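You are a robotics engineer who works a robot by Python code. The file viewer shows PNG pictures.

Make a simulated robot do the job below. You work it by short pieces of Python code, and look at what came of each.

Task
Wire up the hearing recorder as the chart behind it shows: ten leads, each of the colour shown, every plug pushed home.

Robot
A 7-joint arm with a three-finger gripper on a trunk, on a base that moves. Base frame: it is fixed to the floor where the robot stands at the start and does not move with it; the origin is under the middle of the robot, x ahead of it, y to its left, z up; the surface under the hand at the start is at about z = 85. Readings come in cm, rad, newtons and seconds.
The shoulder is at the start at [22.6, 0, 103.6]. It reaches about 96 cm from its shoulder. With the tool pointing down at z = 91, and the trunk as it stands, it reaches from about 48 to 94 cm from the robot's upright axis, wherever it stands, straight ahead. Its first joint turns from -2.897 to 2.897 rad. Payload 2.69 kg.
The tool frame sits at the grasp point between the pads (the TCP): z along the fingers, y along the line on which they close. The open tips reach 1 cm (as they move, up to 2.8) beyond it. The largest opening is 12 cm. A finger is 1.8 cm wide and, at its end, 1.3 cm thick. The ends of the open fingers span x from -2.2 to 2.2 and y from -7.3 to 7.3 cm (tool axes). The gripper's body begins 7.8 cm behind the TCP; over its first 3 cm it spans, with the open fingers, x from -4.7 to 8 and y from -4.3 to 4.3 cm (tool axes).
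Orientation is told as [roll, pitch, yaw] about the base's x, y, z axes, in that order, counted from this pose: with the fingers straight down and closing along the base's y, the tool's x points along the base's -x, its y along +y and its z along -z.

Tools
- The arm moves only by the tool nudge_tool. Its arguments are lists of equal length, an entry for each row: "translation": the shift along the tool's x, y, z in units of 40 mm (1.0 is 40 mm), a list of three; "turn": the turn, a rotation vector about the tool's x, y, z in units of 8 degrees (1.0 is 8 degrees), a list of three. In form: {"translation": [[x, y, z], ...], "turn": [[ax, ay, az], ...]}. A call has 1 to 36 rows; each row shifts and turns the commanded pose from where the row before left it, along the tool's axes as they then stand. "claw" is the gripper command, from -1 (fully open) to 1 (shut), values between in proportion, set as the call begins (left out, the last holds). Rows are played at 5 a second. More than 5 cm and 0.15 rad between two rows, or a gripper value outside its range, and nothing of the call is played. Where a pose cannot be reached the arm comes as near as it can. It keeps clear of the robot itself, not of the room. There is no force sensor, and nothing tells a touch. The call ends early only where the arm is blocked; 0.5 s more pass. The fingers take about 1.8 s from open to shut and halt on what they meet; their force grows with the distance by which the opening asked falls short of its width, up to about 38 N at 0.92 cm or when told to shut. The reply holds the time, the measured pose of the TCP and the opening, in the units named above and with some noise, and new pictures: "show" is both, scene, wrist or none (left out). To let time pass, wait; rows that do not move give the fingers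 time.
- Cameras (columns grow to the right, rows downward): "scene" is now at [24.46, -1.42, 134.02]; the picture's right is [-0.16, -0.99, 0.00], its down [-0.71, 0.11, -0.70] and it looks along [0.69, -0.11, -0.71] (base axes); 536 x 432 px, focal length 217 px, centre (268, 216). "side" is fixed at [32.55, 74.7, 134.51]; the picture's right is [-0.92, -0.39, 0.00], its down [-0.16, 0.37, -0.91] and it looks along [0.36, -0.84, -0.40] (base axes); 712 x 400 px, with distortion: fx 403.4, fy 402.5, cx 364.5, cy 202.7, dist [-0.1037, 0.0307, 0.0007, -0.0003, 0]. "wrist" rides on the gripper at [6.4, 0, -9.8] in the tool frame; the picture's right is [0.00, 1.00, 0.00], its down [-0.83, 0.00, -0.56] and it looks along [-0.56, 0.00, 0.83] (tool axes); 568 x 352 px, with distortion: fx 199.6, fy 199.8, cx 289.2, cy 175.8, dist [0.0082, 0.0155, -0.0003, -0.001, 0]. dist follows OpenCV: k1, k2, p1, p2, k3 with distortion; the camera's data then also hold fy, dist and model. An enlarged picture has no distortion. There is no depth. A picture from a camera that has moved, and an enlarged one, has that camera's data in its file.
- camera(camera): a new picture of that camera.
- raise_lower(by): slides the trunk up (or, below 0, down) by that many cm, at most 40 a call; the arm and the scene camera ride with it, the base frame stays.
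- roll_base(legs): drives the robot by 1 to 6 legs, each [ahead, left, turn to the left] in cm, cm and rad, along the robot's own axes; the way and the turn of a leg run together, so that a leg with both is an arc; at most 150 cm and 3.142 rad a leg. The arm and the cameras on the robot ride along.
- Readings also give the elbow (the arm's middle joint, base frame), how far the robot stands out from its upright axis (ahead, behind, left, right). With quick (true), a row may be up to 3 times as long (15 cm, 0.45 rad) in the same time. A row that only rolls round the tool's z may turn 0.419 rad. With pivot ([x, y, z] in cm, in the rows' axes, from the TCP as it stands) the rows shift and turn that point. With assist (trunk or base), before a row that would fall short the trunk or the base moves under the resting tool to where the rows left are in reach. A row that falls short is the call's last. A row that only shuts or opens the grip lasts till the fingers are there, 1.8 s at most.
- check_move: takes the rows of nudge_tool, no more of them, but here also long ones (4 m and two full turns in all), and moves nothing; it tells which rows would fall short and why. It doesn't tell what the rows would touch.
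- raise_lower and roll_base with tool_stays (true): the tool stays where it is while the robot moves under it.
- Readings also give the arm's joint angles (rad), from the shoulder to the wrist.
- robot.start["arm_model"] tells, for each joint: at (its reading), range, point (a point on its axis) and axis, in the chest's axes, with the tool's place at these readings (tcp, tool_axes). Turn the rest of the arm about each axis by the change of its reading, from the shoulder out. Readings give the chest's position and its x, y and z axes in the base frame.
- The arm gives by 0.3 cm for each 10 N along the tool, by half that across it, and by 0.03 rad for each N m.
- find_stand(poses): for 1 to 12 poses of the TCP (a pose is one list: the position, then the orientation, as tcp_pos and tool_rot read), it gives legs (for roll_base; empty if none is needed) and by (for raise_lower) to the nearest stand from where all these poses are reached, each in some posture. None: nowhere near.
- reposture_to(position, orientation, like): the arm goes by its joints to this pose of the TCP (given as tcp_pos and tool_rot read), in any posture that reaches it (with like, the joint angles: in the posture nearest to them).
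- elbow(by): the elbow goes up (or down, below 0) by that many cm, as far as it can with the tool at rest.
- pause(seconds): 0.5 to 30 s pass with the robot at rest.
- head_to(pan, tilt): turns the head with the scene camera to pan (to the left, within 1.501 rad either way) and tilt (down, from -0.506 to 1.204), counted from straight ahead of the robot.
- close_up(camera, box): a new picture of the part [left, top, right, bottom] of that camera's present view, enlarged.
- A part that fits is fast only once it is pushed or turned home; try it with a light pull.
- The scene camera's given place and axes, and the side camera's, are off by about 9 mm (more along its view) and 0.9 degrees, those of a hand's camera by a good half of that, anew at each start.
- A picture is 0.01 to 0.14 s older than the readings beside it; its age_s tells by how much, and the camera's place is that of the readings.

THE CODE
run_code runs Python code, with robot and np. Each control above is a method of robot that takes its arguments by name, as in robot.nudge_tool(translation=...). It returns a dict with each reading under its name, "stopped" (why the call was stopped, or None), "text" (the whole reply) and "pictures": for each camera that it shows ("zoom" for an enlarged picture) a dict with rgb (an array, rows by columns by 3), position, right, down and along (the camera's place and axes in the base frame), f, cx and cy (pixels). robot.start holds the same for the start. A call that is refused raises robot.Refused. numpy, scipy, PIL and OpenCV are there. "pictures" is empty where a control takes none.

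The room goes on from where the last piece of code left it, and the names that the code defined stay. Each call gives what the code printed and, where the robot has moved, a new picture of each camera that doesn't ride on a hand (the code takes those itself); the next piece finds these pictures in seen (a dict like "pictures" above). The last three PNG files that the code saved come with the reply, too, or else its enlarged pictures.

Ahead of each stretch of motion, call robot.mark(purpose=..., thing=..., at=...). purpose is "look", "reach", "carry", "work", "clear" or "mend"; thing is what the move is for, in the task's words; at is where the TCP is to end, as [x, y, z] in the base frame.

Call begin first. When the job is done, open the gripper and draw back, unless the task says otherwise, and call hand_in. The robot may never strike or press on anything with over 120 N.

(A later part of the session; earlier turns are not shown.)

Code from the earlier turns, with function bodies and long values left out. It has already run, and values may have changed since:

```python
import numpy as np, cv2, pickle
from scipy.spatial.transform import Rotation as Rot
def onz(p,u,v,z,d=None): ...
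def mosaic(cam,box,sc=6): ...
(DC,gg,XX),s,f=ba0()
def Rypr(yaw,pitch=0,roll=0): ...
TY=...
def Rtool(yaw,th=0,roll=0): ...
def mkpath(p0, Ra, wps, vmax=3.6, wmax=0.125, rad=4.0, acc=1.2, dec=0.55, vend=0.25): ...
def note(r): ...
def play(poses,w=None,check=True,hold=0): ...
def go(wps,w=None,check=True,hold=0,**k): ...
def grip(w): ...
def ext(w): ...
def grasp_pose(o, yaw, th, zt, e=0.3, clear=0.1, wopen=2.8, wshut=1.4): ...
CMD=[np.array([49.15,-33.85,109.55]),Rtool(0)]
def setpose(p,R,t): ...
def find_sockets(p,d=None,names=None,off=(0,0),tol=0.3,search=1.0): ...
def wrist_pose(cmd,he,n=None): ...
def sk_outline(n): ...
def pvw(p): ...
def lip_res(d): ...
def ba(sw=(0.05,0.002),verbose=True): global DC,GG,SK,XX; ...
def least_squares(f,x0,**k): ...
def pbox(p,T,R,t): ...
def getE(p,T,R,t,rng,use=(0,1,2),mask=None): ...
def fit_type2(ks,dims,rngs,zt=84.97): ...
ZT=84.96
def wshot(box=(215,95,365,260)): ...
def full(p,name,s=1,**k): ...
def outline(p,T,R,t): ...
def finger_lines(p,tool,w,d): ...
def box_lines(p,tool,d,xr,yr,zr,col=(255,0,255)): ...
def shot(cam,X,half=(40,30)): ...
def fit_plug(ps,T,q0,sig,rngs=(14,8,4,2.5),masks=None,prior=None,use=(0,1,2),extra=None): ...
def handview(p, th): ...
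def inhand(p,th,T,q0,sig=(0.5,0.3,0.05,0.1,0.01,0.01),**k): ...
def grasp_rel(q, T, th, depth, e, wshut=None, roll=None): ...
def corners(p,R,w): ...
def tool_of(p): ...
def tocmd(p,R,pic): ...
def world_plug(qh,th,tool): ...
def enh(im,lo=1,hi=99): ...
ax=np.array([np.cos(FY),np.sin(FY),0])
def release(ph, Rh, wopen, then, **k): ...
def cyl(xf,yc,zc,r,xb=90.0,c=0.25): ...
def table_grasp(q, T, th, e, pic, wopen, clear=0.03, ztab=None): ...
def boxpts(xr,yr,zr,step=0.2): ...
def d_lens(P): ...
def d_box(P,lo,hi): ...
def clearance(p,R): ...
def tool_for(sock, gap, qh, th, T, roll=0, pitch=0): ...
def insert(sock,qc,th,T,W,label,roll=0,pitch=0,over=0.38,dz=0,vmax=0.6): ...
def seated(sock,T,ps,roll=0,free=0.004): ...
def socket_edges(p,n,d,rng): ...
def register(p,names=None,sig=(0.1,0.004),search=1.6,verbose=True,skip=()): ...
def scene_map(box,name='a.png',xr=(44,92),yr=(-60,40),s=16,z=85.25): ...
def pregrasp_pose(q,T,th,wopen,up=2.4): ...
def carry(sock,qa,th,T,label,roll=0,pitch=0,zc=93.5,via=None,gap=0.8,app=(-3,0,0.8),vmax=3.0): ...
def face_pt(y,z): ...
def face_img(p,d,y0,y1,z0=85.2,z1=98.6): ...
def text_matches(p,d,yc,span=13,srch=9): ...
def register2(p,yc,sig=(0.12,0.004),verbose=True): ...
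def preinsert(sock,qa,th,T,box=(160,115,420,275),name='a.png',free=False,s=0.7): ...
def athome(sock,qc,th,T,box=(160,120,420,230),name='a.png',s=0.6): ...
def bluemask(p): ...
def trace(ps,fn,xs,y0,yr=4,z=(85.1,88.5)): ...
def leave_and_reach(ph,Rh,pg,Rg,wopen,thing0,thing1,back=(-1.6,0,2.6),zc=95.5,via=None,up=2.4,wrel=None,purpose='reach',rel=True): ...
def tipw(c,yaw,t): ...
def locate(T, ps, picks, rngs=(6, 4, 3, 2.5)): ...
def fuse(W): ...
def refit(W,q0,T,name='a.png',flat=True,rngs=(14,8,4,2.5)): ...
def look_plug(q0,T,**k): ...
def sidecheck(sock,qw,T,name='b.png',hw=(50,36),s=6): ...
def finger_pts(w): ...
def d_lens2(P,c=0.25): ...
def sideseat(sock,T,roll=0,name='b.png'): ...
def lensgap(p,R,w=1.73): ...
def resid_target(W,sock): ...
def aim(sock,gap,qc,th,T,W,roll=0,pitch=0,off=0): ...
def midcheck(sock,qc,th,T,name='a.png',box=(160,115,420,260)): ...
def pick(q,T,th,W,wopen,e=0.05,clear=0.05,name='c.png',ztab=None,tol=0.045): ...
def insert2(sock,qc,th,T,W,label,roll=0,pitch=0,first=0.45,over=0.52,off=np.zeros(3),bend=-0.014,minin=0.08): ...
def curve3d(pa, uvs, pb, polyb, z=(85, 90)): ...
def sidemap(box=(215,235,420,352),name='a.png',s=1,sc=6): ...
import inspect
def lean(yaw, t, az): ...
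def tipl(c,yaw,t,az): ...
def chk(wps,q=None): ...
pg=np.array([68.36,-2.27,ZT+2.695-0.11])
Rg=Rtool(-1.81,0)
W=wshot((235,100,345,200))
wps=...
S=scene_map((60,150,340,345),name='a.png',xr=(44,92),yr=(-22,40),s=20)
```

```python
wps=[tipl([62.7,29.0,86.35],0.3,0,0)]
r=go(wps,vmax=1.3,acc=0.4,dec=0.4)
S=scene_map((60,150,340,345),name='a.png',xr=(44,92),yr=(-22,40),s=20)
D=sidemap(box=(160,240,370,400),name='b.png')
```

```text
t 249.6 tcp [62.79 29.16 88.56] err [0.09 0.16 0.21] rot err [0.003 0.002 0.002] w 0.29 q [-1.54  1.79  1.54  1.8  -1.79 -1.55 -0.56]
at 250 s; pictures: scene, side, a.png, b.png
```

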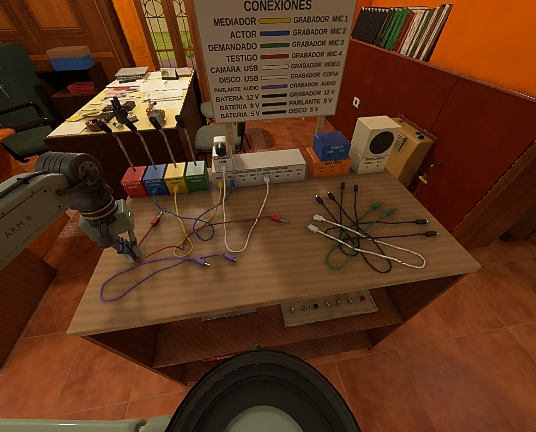

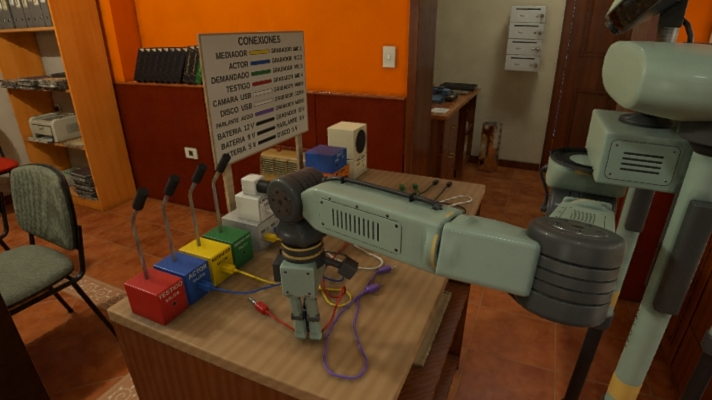

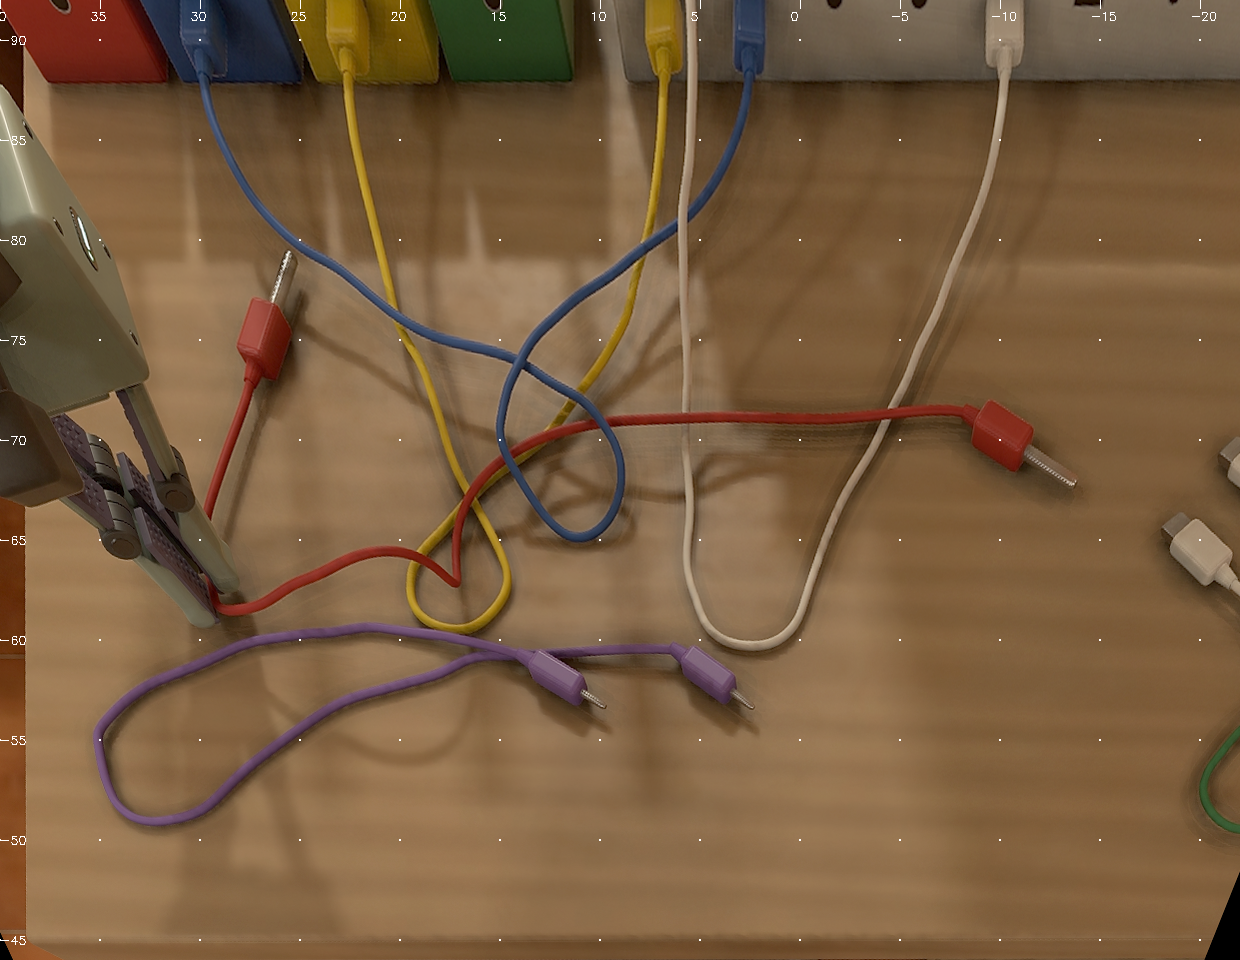

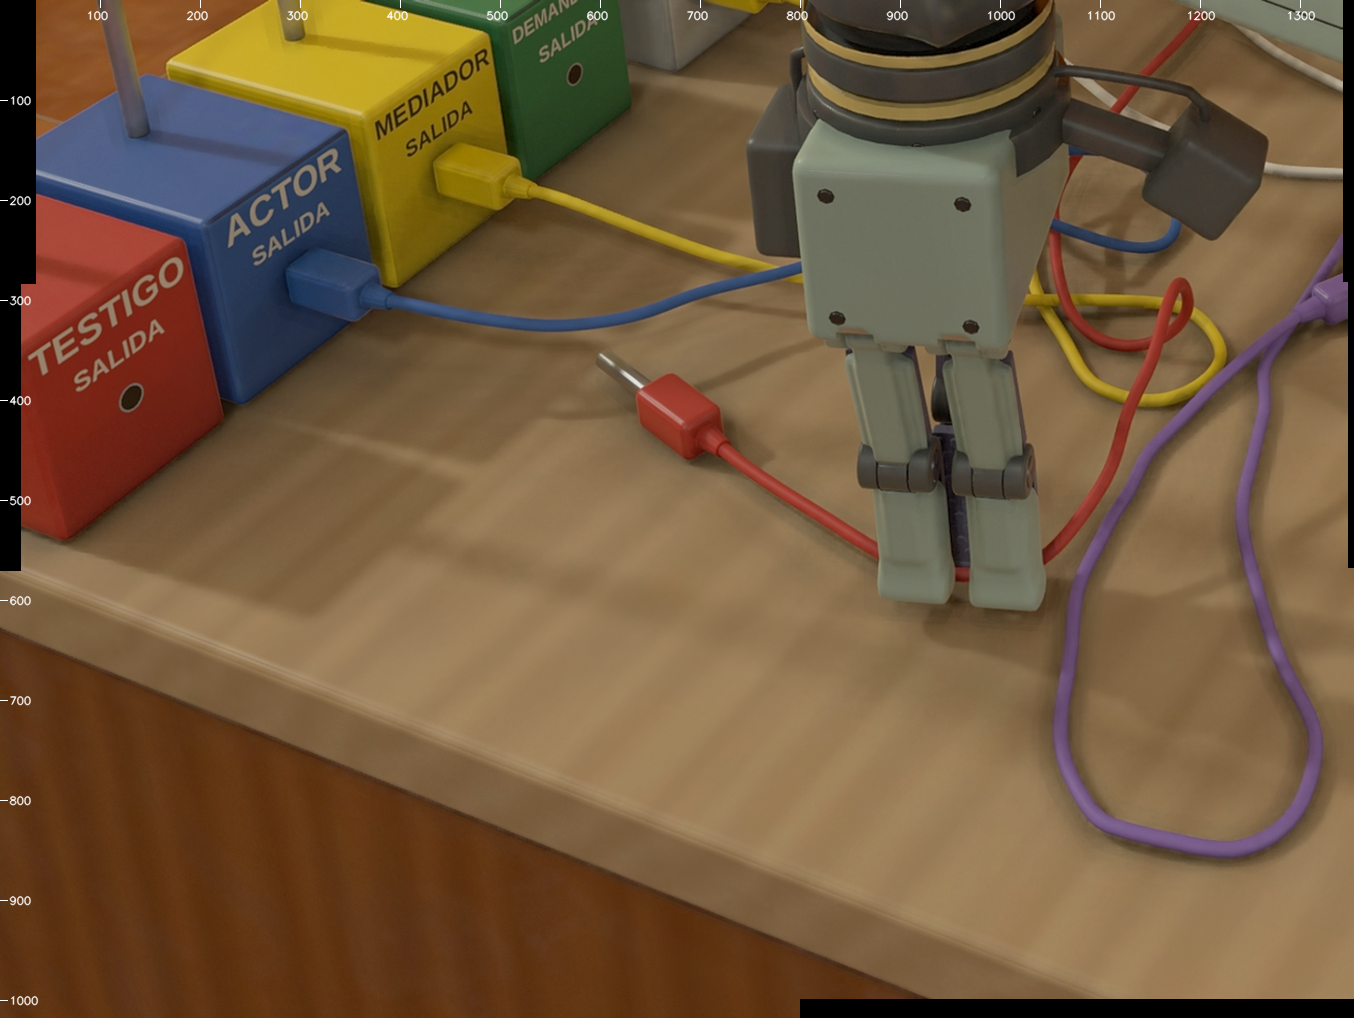

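```python
T=TY['J']; print(T)
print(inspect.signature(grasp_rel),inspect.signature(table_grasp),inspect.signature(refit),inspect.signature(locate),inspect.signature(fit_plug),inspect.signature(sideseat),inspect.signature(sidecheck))
def survey(sock,T,ths,rolls=(0,),e=0.06):
    for thd in ths:
        th=np.radians(thd)
        q=np.array([70,0,ZT+T['H']/2,0,0,0]); p,R=pregrasp_pose(q,T,th,T['W']+1)
        _,_,qh=grasp_rel(q,T,th,0.0,e); qh=np.array(qh); 
        dz=(grasp_rel(q,T,th,0.0,e)[0]-p)[2]; qh[2]+=dz
        for ro in rolls:
            pt,Rt=tool_for(sock,-T['pl'],qh,th,T,roll=np.radians(ro))
            print(sock,thd,ro,np.round(qh[:3],2),np.round(pt,1),{k:v for k,v in clearance(pt,Rt).items() if v})
survey('M4',T,(6,9,12)); survey('M3',T,(9,12,14),(0,9)); survey('TES',T,(9,)); survey('DEM',T,(9,12),(0,-9))
```

```text
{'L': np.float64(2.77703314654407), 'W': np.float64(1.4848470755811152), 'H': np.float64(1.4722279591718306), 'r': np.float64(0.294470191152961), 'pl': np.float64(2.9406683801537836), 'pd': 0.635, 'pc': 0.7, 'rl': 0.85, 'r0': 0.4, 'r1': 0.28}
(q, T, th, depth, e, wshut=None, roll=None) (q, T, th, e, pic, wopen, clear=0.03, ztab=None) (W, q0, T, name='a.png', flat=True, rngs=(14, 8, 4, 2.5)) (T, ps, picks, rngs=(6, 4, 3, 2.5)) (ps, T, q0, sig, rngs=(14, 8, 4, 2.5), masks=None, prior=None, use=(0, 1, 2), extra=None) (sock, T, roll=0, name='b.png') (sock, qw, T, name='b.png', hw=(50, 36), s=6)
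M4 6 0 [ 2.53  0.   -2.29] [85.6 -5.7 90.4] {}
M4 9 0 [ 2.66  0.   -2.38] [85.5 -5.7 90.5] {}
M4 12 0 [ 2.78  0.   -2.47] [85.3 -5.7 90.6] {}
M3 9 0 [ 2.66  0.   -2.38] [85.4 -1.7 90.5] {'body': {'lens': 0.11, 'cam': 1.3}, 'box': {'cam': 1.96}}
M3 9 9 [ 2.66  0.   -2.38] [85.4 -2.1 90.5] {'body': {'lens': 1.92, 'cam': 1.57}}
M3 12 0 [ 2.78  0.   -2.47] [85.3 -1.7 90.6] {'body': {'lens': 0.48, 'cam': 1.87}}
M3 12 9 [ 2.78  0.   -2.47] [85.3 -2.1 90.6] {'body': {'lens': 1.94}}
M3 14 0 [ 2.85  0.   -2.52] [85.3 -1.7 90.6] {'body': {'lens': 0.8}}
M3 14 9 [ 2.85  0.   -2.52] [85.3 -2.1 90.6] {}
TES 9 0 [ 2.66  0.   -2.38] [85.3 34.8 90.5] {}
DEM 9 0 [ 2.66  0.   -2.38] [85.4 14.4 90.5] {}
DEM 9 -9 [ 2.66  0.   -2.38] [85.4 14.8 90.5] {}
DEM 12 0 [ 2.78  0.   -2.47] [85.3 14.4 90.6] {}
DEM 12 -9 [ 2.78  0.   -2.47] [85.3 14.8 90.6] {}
at 250 s; pictures: none, as the robot has not moved
```

```python
T=TY['J']; th=np.radians(9); wopen=T['W']+1.0
q0=np.array([69.06,-11.17,ZT+T['H']/2,-2.17,0,0])
pg,Rg=pregrasp_pose(q0,T,th,wopen); chk([(pg,Rg)])
r=leave_and_reach(CMD[0].copy(),CMD[1].copy(),pg,Rg,wopen,'red lead','red plug for MIC 4',back=(0.2,-0.4,3.6),zc=97,up=2.4,wrel=1.6,rel=False)
W,q=look_plug(q0,T)
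print(q)
```

```text
[70.6 -9.  88.1] [-0.78  1.71  1.49  1.77 -1.87 -1.56  1.16] 0.0 0.45
t 251.5 tcp [62.96 28.1  92.  ] err [ 0.149 -0.02  -0.058] rot err [0.004 0.002 0.002] w 1.57 q [-1.53  1.83  1.48  1.79 -1.84 -1.61 -0.58] 
t 257.0 tcp [70.81 -8.92 90.52] err [0.251 0.056 0.043] rot err [-0.001  0.005  0.002] w 2.48 q [-0.75  1.64  1.37  1.74 -1.83 -1.7   1.14] 
tool by camera - cmd [ 0.291  0.018 -0.016] [1.188 6.208 5.06 ]
plug [ 68.94  -11.159  85.689  -2.166  -0.001   0.001] moved [-0.12   0.011 -0.007  0.004 -0.001  0.001] (336, 0.27) low 84.953
[ 68.94  -11.159  85.689  -2.166  -0.001   0.001]
at 257 s; pictures: scene, side, a.png
```

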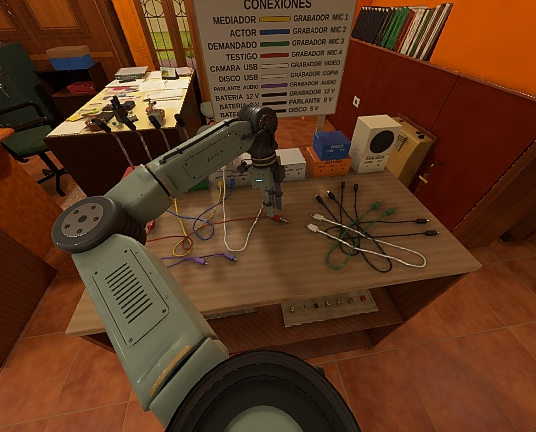

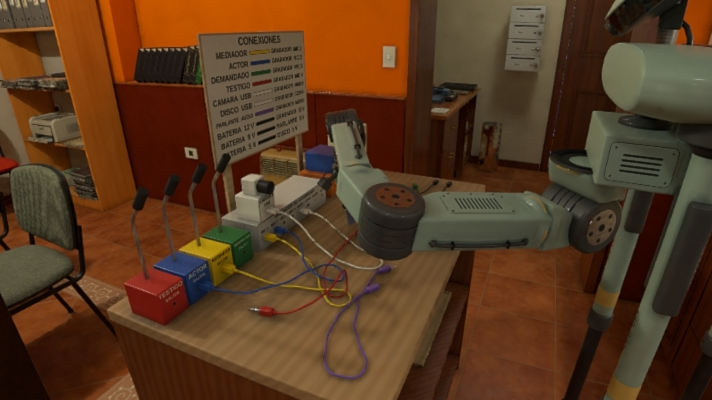

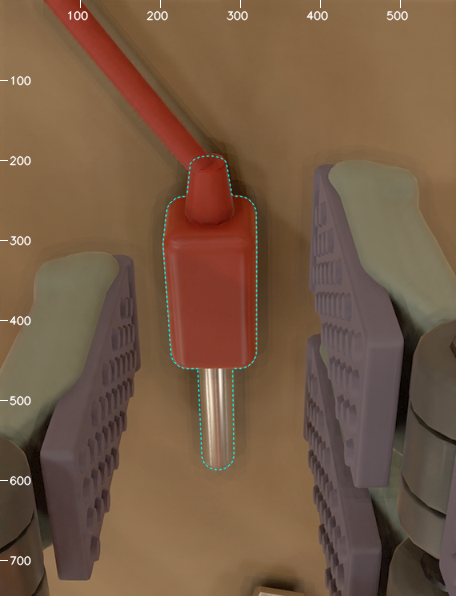

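```python
qa=pick(q,T,th,W,wopen,e=0.06)
```

```text
depth 0.27
t 258.1 tcp [70.5  -9.03 88.19] err [ 0.232 -0.05   0.108] rot err [ 0.     0.001 -0.001] w 2.48 q [-0.77  1.6   1.4   1.78 -1.78 -1.66  1.13] 
tool by camera - cmd [ 0.311 -0.049  0.079] [0.596 1.275 4.374]
open: vs plan [-0.094  0.039 -0.038  0.002 -0.    -0.002] (262, 0.29) e -0.034
t 258.5 tcp [70.41 -8.92 88.22] err [0.037 0.018 0.137] rot err [ 0.     0.001 -0.001] w 2.48 q [-0.77  1.6   1.4   1.78 -1.78 -1.67  1.13] 
tool by camera - cmd [0.314 0.014 0.011] [-1.091  1.58   4.544]
open: vs plan [-0.032  0.007 -0.023  0.001 -0.    -0.003] (257, 0.26) e 0.028
t 259.5 tcp [70.53 -8.98 88.28] err [ 0.157 -0.042  0.197] rot err [ 0.     0.001 -0.001] w 1.49 q [-0.77  1.6   1.4   1.78 -1.78 -1.67  1.13] 
tool by camera - cmd [ 0.237 -0.004  0.165] [-2.589  0.316  3.257]
in hand [ 2.645 -0.01  -2.462 -0.    -0.001 -0.004] vs plan [-0.012 -0.01  -0.059 -0.    -0.001 -0.004] (262, 0.35) e 0.048
at 260 s; pictures: scene, side, c.png
```

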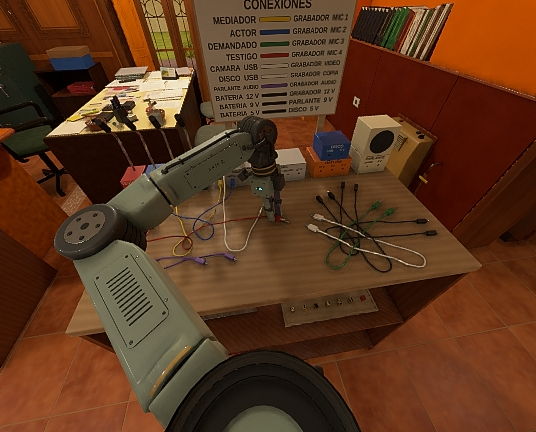

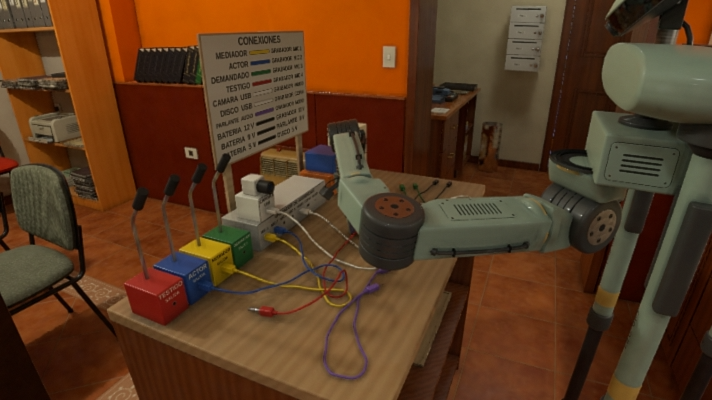

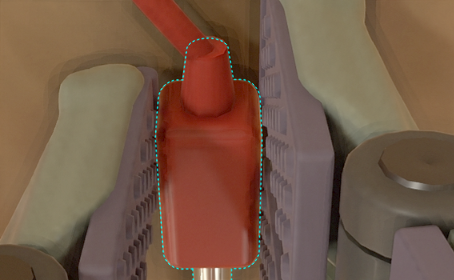

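```python
r=carry('M4',qa,th,T,'red plug to GRABADOR MIC 4',via=[([74.5,-6.8,92.3],0.5)])
W,qc,qw=preinsert('M4',qa,th,T)
```

```text
t 265.2 tcp [81.81 -5.54 90.7 ] err [0.078 0.16  0.12 ] rot err [0.002 0.002 0.002] w 1.49 q [-0.68  1.82  1.56  1.53 -1.7  -1.49 -0.86] 
tool by camera - cmd [0.089 0.066 0.03 ] [0.335 0.947 8.916]
reg ['COP'] [0.57] labels 77 med 0.46 y -14.7 3.9 [ 0.033 -0.08   0.055] [-2.015  3.167  3.012]
in hand [ 2.712 -0.023 -2.527 -0.004 -0.002 -0.003] shift [ 0.067 -0.014 -0.064 -0.004 -0.002  0.001] (362, 0.37) e 0.115
tool-cmd [ 0.083  0.137 -0.049] [ 4.714 -1.051  8.844]
tip-socket [-0.647  0.171 -0.102] ypr [ 0.008 -0.003  0.006]
at 265 s; pictures: scene, side, a.png
```

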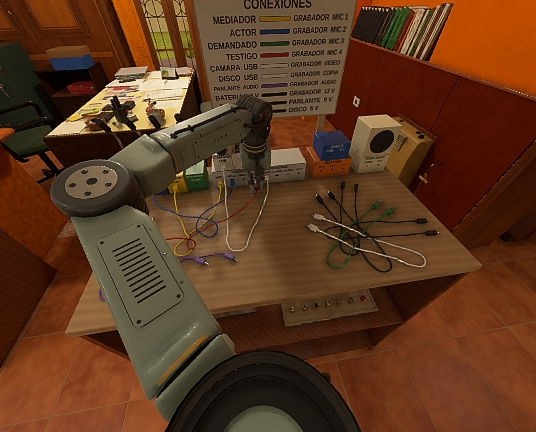

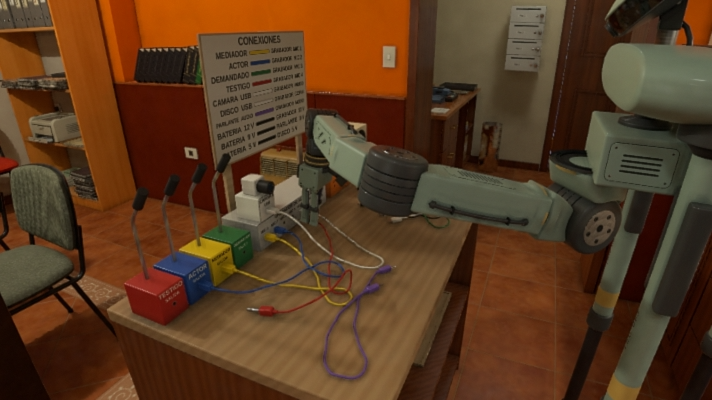

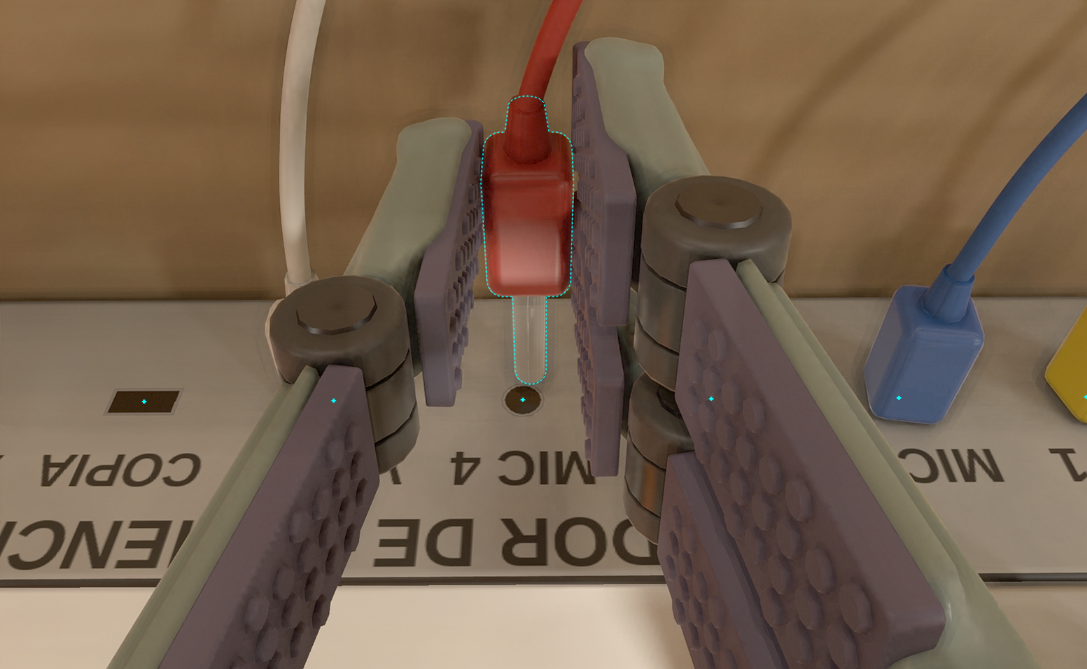

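```python
print(sidecheck('M4',qw,T))
```

```text
{'position': array([ 32.55,  74.7 , 134.51]), 'right': array([-0.92 , -0.392,  0.   ]), 'down': array([-0.159,  0.372, -0.915]), 'along': array([ 0.359, -0.841, -0.404]), 'rgb': array([[[60, 13,  1],
        [60, 12,  1],
        [59, 11,  0],
        ...,
        [62, 68, 55],
        [60, 67, 54],
        [70, 78, 64]],

       [[60, 12,  1],
        [59, 12,  0],
        [60, 12,  0],
        ...,
        [61, 67, 54],
        [62, 68, 55],
        [71, 78, 65]],

       [[61, 13,  1],
        [60, 13,  0],
        [61, 12,  1],
        ...,
        [63, 68, 55],
        [62, 68, 55],
        [70, 77, 64]],

       ...,

       [[24, 51, 21],
        [25, 52, 22],
        [23, 51, 21],
        ...,
        [94, 68, 39],
        [94, 68, 39],
        [95, 68, 39]],

       [[23, 51, 21],
        [24, 51, 21],
        [23, 51, 20],
        ...,
        [94, 67, 39],
        [94, 68, 39],
        [95, 69, 40]],

       [[24, 51, 22],
        [22, 50, 20],
        [23, 51, 20],
        ...,
        [95, 68, 40],
        [96, 69, 40],
        [96, 70, 41]]], shape=(405, 725, 3), dtype=uint8), 'f': 2420.3999999999996, 'cx': np.float64(758.2377762808907), 'cy': np.float64(110.67148991706308), 'cam': 'side', 'ntiles': 1, 'd': array([-0.013,  0.076,  0.127,  0.001, -0.006, -0.005]), 'socks': {'M3': array([274.923, 230.971]), 'B12': array([579.839,   8.414])}}
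at 265 s; pictures: b.png
```

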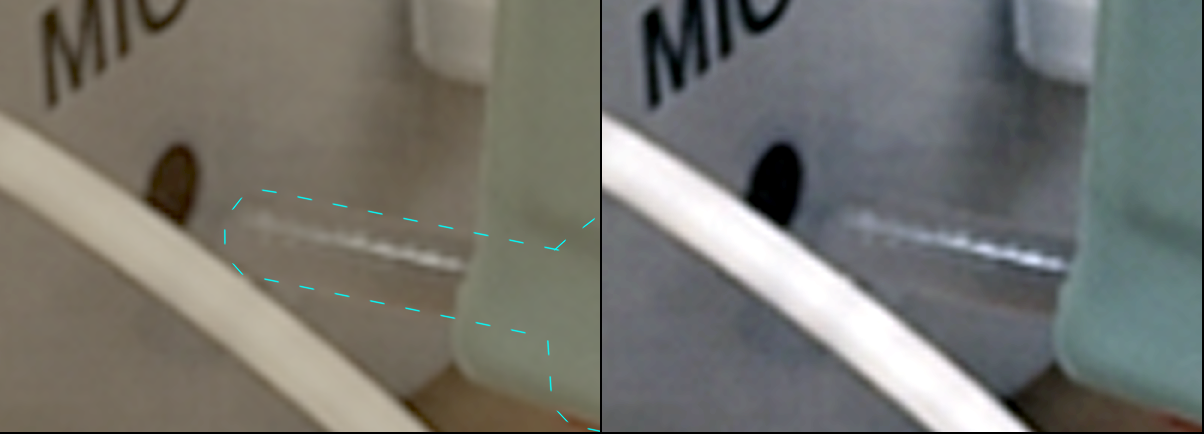

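```python
ph,Rh=insert('M4',qc,th,T,W,'push the red plug home in GRABADOR MIC 4',pitch=-0.008,over=0.4)
W,qd,qw=athome('M4',qc,th,T)
S=scene_map((60,150,340,345),name='c.png',xr=(44,92),yr=(-22,40),s=16)
```

```text
t 267.2 tcp [85.48 -5.74 90.69] err [-0.226  0.08   0.078] rot err [0.006 0.01  0.006] w 1.49 q [-0.59  1.79  1.57  1.35 -1.68 -1.52 -0.77] 
tool by camera - cmd [-0.164  0.095  0.173] [ 4.064 10.778  9.192]
reg ['COP'] [0.23] labels 52 med 0.43 y -14.1 2.7 [-0.023 -0.269 -0.109] [-3.34   5.354  1.232]
shift in hand [ 0.003 -0.006 -0.01  -0.002 -0.     0.001] (253, 0.5)
tool-cmd [-0.408  0.132  0.098] [ 8.83   7.435 11.92 ]
face-socket [-0.109  0.01   0.05 ] [0.004 0.    0.005] {}
M4 gap 0.065 [-0.065  0.007 -0.002 -0.001 -0.     0.   ] (251, 0.4)
at 267 s; pictures: scene, side, a.png, c.png
```

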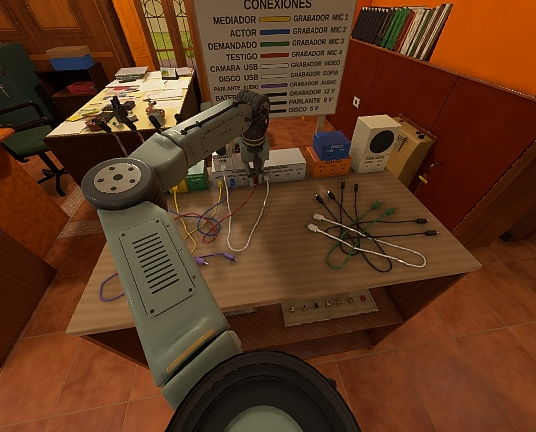

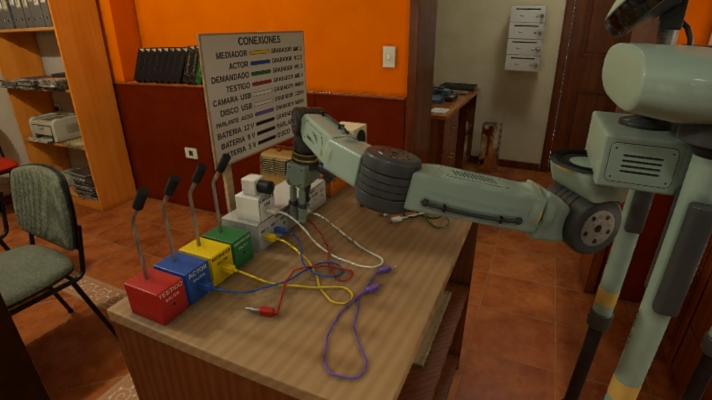

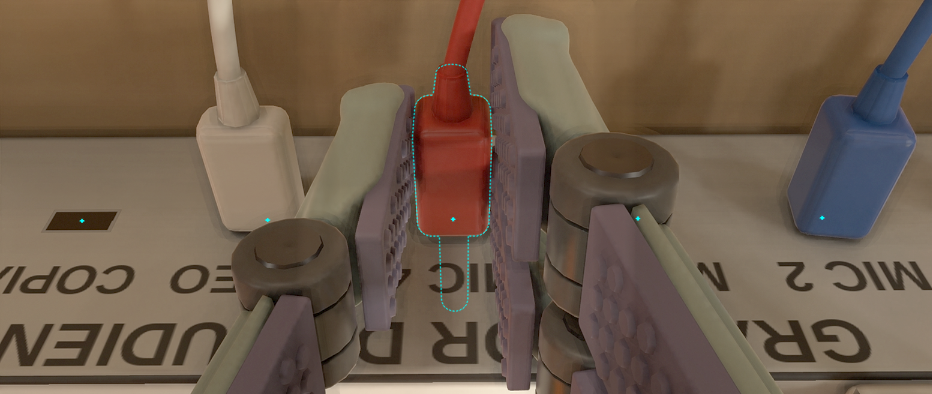

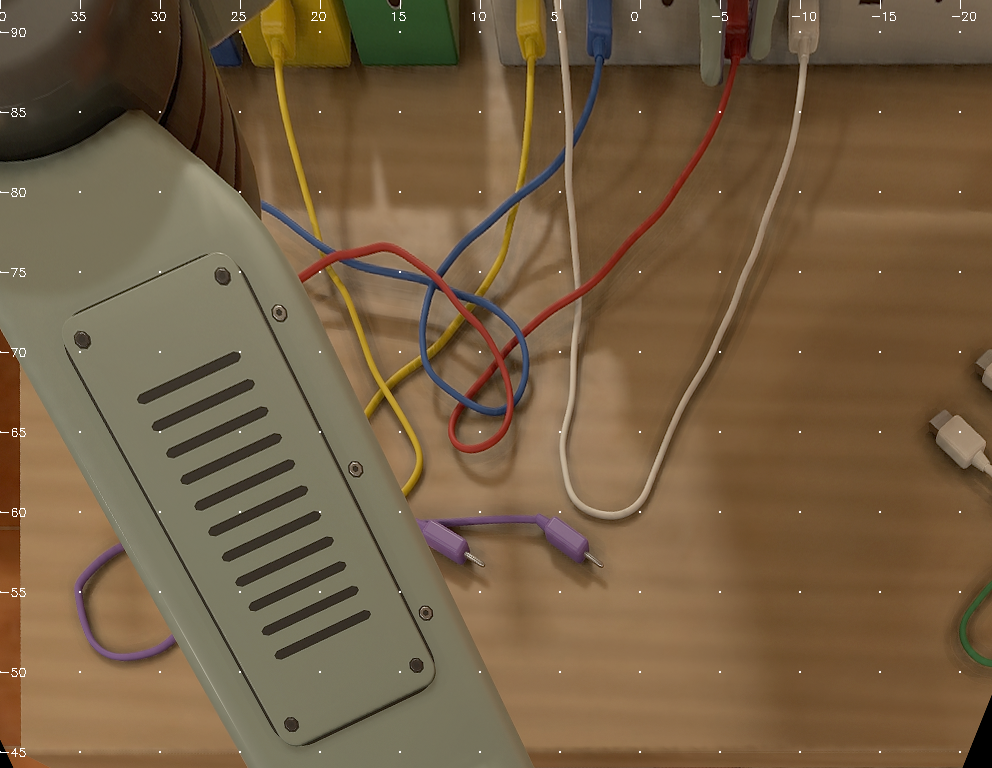

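```python
play([(CMD[0]+ax*0.11,CMD[1]),(CMD[0]+ax*0.22,CMD[1])])
W,qd,qw=athome('M4',qd,th,T)
D=shot('side',[74,28,85.7],half=(45,28)); full(D,'b.png',s=1.3,grid=100)
```

```text
t 267.7 tcp [85.49 -5.74 90.7 ] err [-0.436  0.079  0.088] rot err [0.006 0.012 0.006] w 1.49 q [-0.59  1.79  1.57  1.35 -1.68 -1.52 -0.77] 
tool by camera - cmd [-0.381  0.088  0.178] [ 4.275 12.689  9.442]
reg ['COP'] [0.22] labels 52 med 0.44 y -14.1 2.7 [-0.023 -0.19  -0.043] [-3.277  5.453  0.934]
shift in hand [ 0.011 -0.001 -0.014 -0.    -0.     0.   ] (252, 0.48)
tool-cmd [-0.521  0.128  0.107] [ 8.915  9.409 12.451]
face-socket [0.004 0.007 0.04 ] [0.004 0.002 0.006] {}
M4 gap -0.037 [ 0.037  0.004 -0.003 -0.    -0.     0.001] (251, 0.35)
at 268 s; pictures: scene, side, a.png, b.png
```

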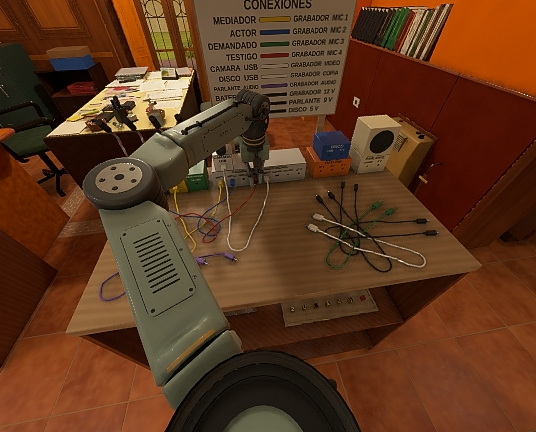

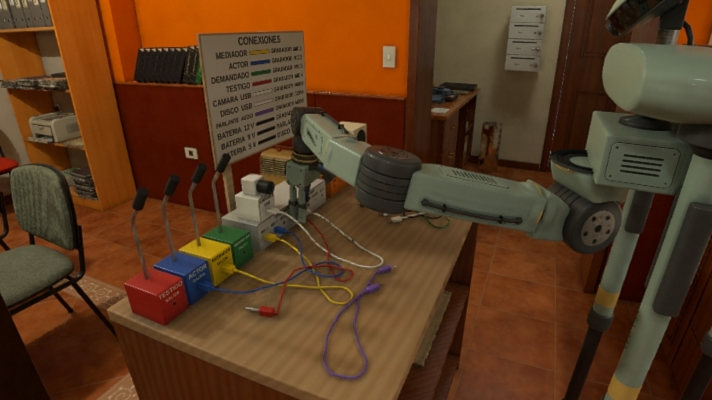

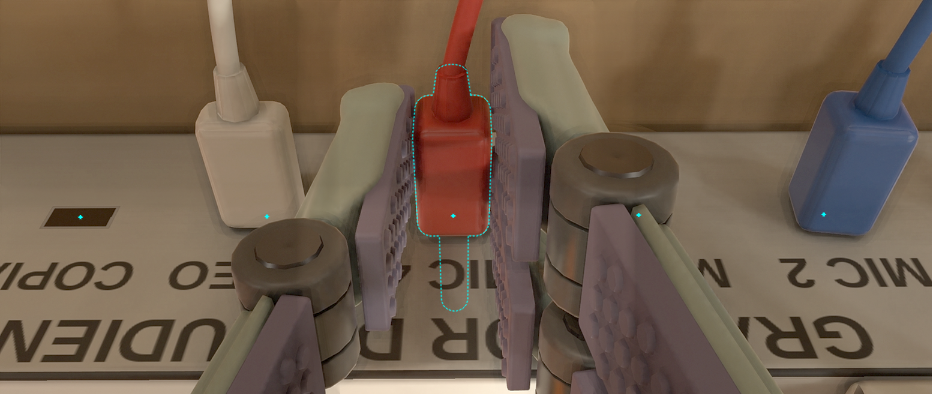

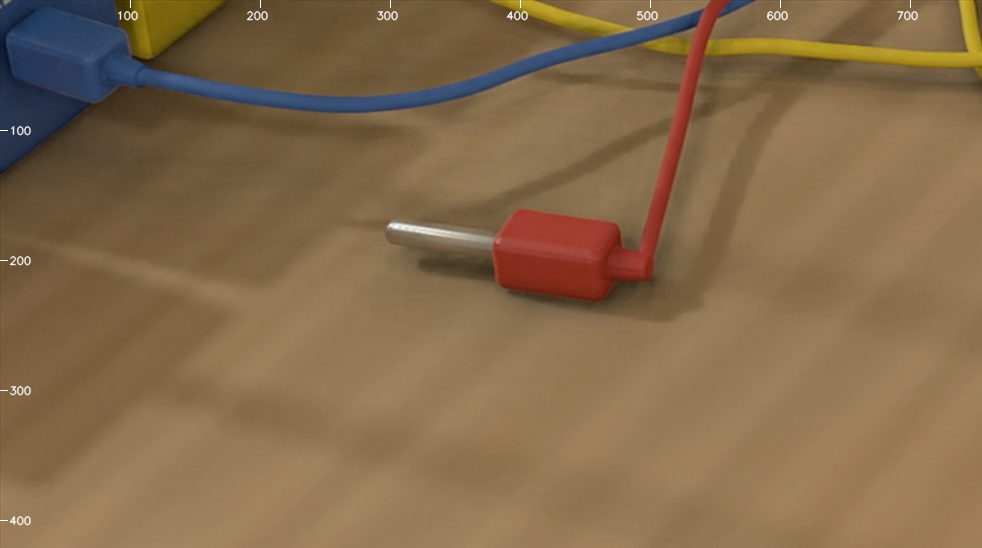

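```python
def guess(D,tip,rel,T):
    z=ZT+T['H']/2; a=onz(D,*tip,z,D['d']); b=onz(D,*rel,z,D['d']); u=(a-b)/np.linalg.norm(a-b)
    print('len',np.linalg.norm(a-b),'model',T['pl']+T['L']+T['rl'])
    c=(a+b)/2+u*((T['pl']+T['L']+T['rl'])/2-T['pl'])
    return np.array([*c,np.arctan2(u[1],u[0]),0,0])
q0=guess(D,(298,176),(503,205),T); print(q0)
pg,Rg=pregrasp_pose(q0,T,th,wopen); chk([(pg,Rg)])
r=leave_and_reach(ph+ax*0.1,Rh,pg,Rg,wopen,'red plug in MIC 4','red plug for TESTIGO',back=(-2.5,0,2.8),zc=97.5,up=2.4,via=[([76,4,98],0.35)])
W,q=look_plug(q0,T)
sideseat('M4',T)
```

```text
len 6.766603672764661 model 6.567701526697853
[74.37  27.248 85.696  0.21   0.     0.   ]
[71.8 26.7 88.1] [-1.37  1.7   1.48  1.69 -1.62 -1.51 -0.54] 0.0 0.47
t 269.4 tcp [83.21 -5.32 93.62] err [ 0.207 -0.019  0.112] rot err [ 0.004  0.006 -0.005] w 2.56 q [-0.65  1.83  1.52  1.45 -1.7  -1.54 -0.81] 
t 272.7 tcp [71.78 26.7  90.4 ] err [ 0.009  0.006 -0.077] rot err [ 0.     0.004 -0.002] w 2.56 q [-1.37  1.75  1.47  1.67 -1.68 -1.52 -0.52] 
tool by camera - cmd [-0.008  0.102  0.128] [-2.332  1.713  2.59 ]
plug [74.468 27.331 85.674  0.205 -0.     0.003] moved [ 0.098  0.083 -0.022 -0.005 -0.     0.003] (334, 0.32) low 84.939
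no sockets []
M4 gap -0.037 [ 0.037 -0.002  0.003  0.     0.     0.001] (60, 0.3)
at 273 s; pictures: scene, side, a.png, b.png
```

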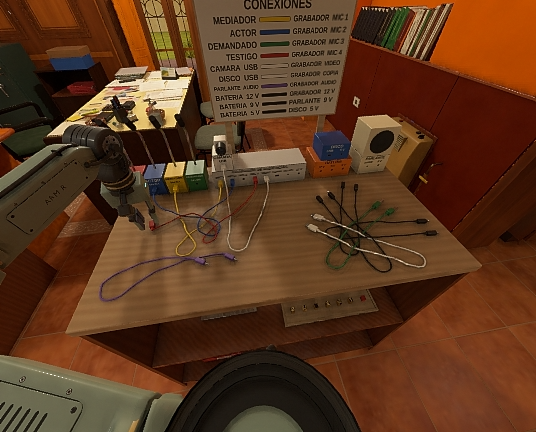

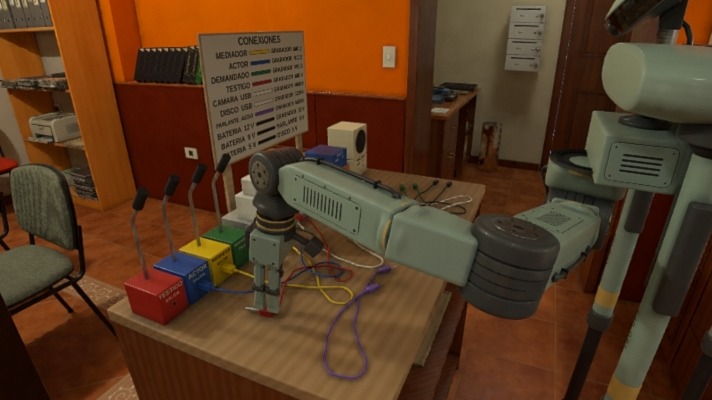

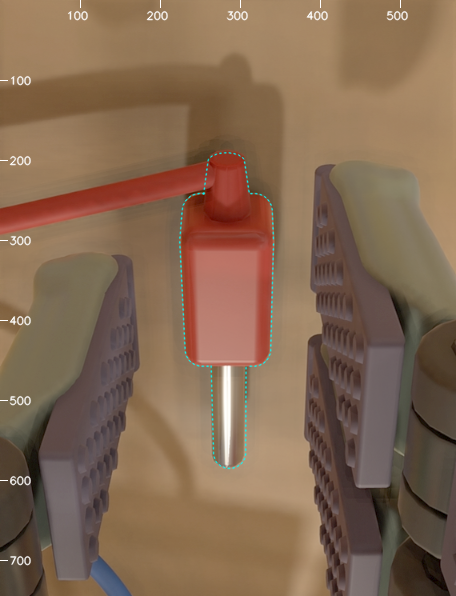

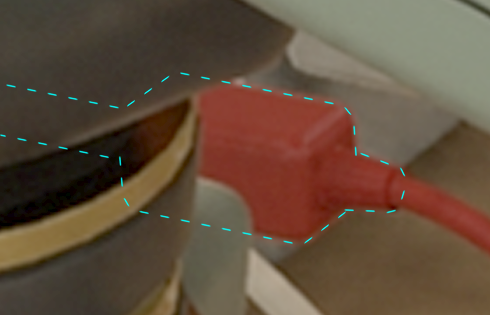

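```python
qa=pick(q,T,th,W,wopen,e=0.06)
```

```text
depth 0.28
t 273.8 tcp [71.77 26.73 88.2 ] err [-0.095 -0.027  0.139] rot err [-0.003  0.006  0.001] w 2.56 q [-1.37  1.72  1.5   1.68 -1.65 -1.49 -0.53] 
tool by camera - cmd [ 0.053 -0.014  0.199] [-2.241  3.607  4.466]
open: vs plan [-0.036 -0.013  0.018 -0.007  0.     0.005] (240, 0.64) e 0.024
t 274.8 tcp [71.75 26.73 88.15] err [-0.115 -0.027  0.089] rot err [0.001 0.006 0.002] w 1.53 q [-1.37  1.72  1.51  1.69 -1.64 -1.48 -0.53] 
tool by camera - cmd [ 0.047 -0.024  0.178] [0.543 5.572 3.944]
in hand [ 2.757 -0.131 -2.378 -0.047  0.     0.004] vs plan [ 0.1   -0.131  0.024 -0.047  0.     0.004] (234, 0.74) e 0.16
at 275 s; pictures: scene, side, c.png
```

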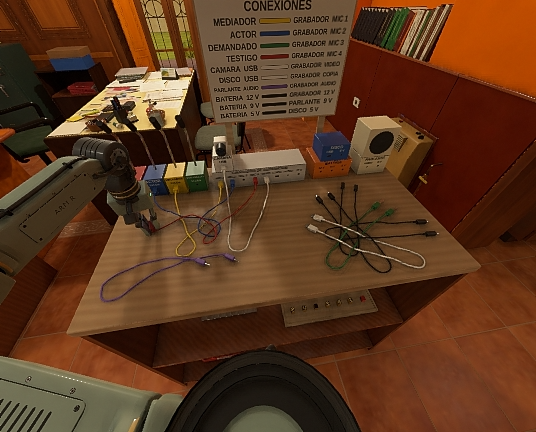

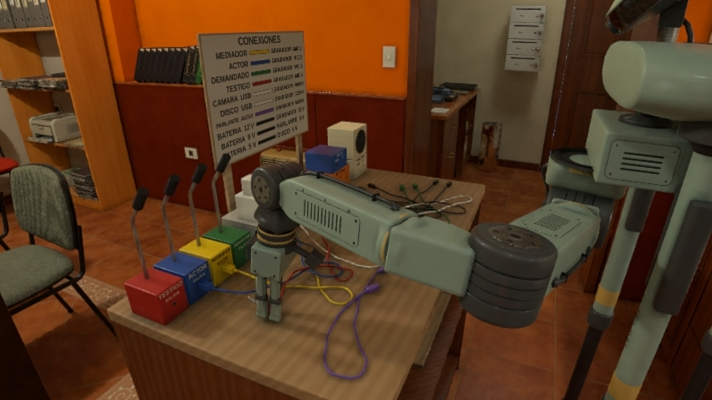

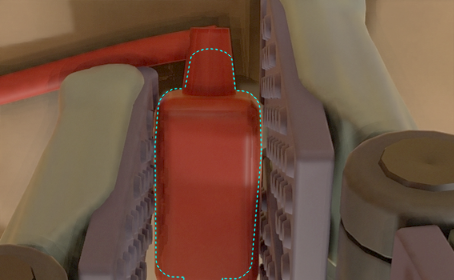

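```python
W2=wshot((235,120,345,215))
for pit in (-0.15,-0.3):
    q1=np.array([2.7,0,-2.4-pit*2.7,0,pit,0])
    qa,inf,hv=inhand(W2,th,T,q1,sig=(0.5,0.3,0.5,0.2,0.3,0.02)); print(qa,inf)
full(W2,'a.png',s=1.2,lines=outline(hv,T,Rypr(*qa[3:]),qa[:3]),g=0.6,grid=0)
D=shot('side',[74,27,86.5],half=(32,20)); full(D,'b.png',s=1.3,grid=0)
p=shot('scene',[74,27,86.5],half=(25,20)); full(p,'c.png',s=1.3,grid=0)
```

```text
tool by camera - cmd [ 0.047 -0.024  0.178] [0.543 5.572 3.944]
[ 2.466 -0.063 -1.627 -0.022 -0.231  0.005] (393, 0.27)
[ 2.396 -0.061 -1.439 -0.022 -0.403  0.014] (398, 0.15)
at 275 s; pictures: a.png, b.png, c.png
```

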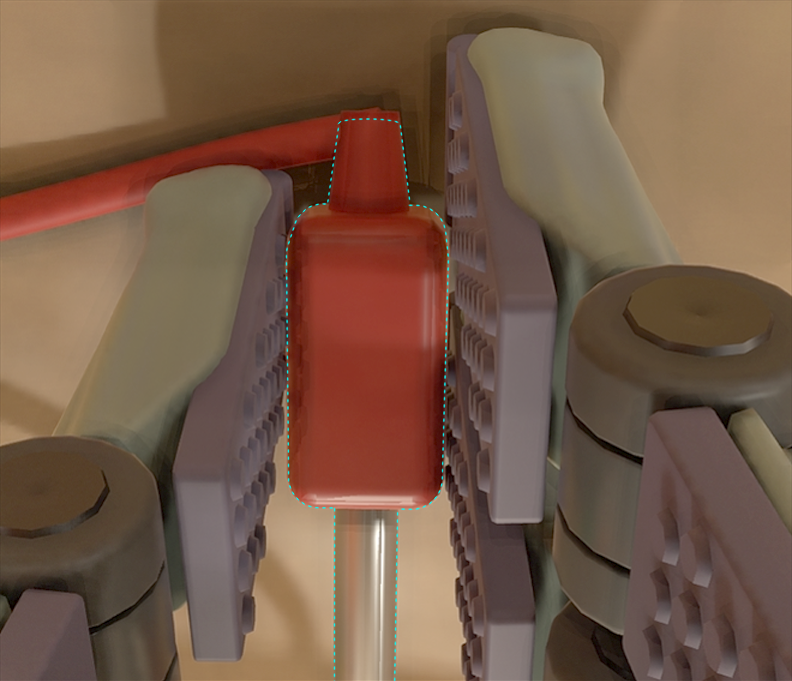

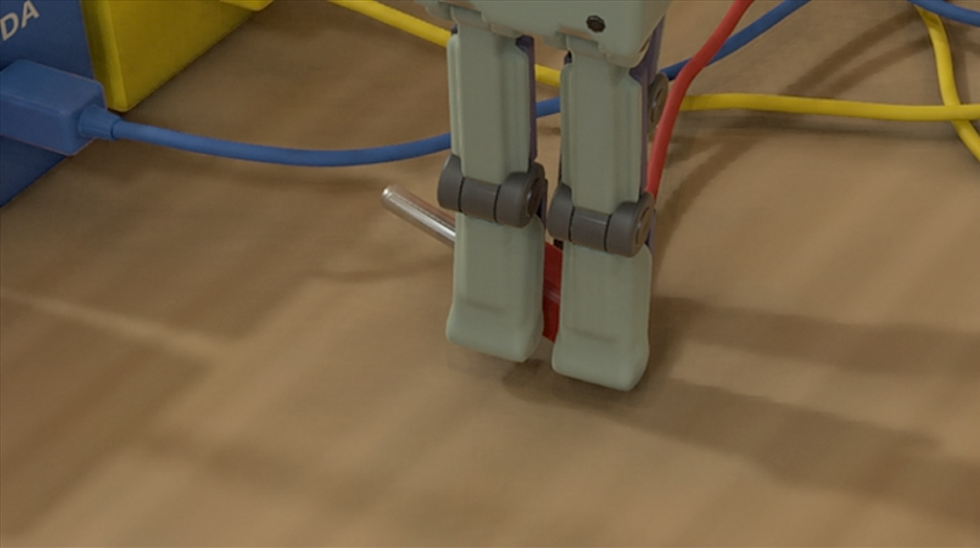

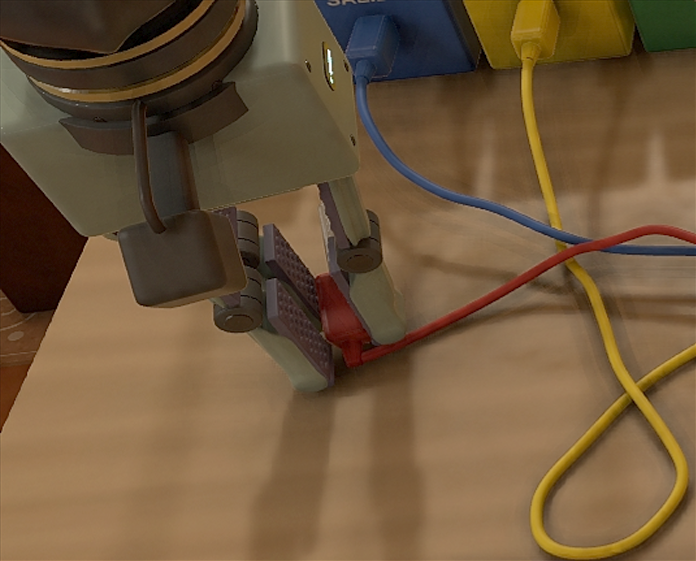

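```python
robot.mark(purpose='mend',thing='red plug, tilted in the grip',at=CMD[0].tolist())
p0=CMD[0].copy(); y0=0.205; y1=0.9
piv=p0-0.95*np.array([np.cos(y0),np.sin(y0),0])
def at(y,dz): return (piv+0.95*np.array([np.cos(y),np.sin(y),0])+[0,0,dz],Rot.from_rotvec([0,0,y-y0]).as_matrix()@CMD[1])
wps=[at(0.3,0.7),at(0.75,0.7),at(y1,0.0)]
r=go(wps,vmax=1.0,wmax=0.12,rad=0.4,dec=0.3,vend=0.15)
r=grip(wopen)
W2=wshot((235,120,345,215))
qa,inf,hv=inhand(W2,th,T,np.array([2.66,0,-2.45,0,0,0]),sig=(0.5,0.3,0.1,0.2,0.1,0.02)); print(qa,inf,'e',qa[0]-(ext(T['W'])*np.sin(th)+2.2*np.cos(th)))
full(W2,'a.png',s=1.2,lines=outline(hv,T,Rypr(*qa[3:]),qa[:3]),g=0.6,grid=0)
D=shot('side',[74,28,86.5],half=(32,20)); full(D,'b.png',s=1.3,grid=0)
```

```text
t 276.8 tcp [71.48 27.41 88.14] err [-0.046  0.102  0.079] rot err [ 0.003  0.003 -0.001] w 1.53 q [-1.33  1.78  1.56  1.68 -1.62 -1.52 -1.25] 
t 277.4 tcp [71.46 27.41 88.13] err [-0.066  0.102  0.069] rot err [0.005 0.003 0.003] w 2.5 q [-1.34  1.78  1.56  1.68 -1.62 -1.52 -1.26] 
tool by camera - cmd [0.015 0.046 0.16 ] [3.08  1.871 5.792]
[ 2.588 -0.02  -2.468  0.049 -0.018 -0.014] (308, 0.37) e -0.009341797392884654
at 277 s; pictures: scene, side, a.png, b.png
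```

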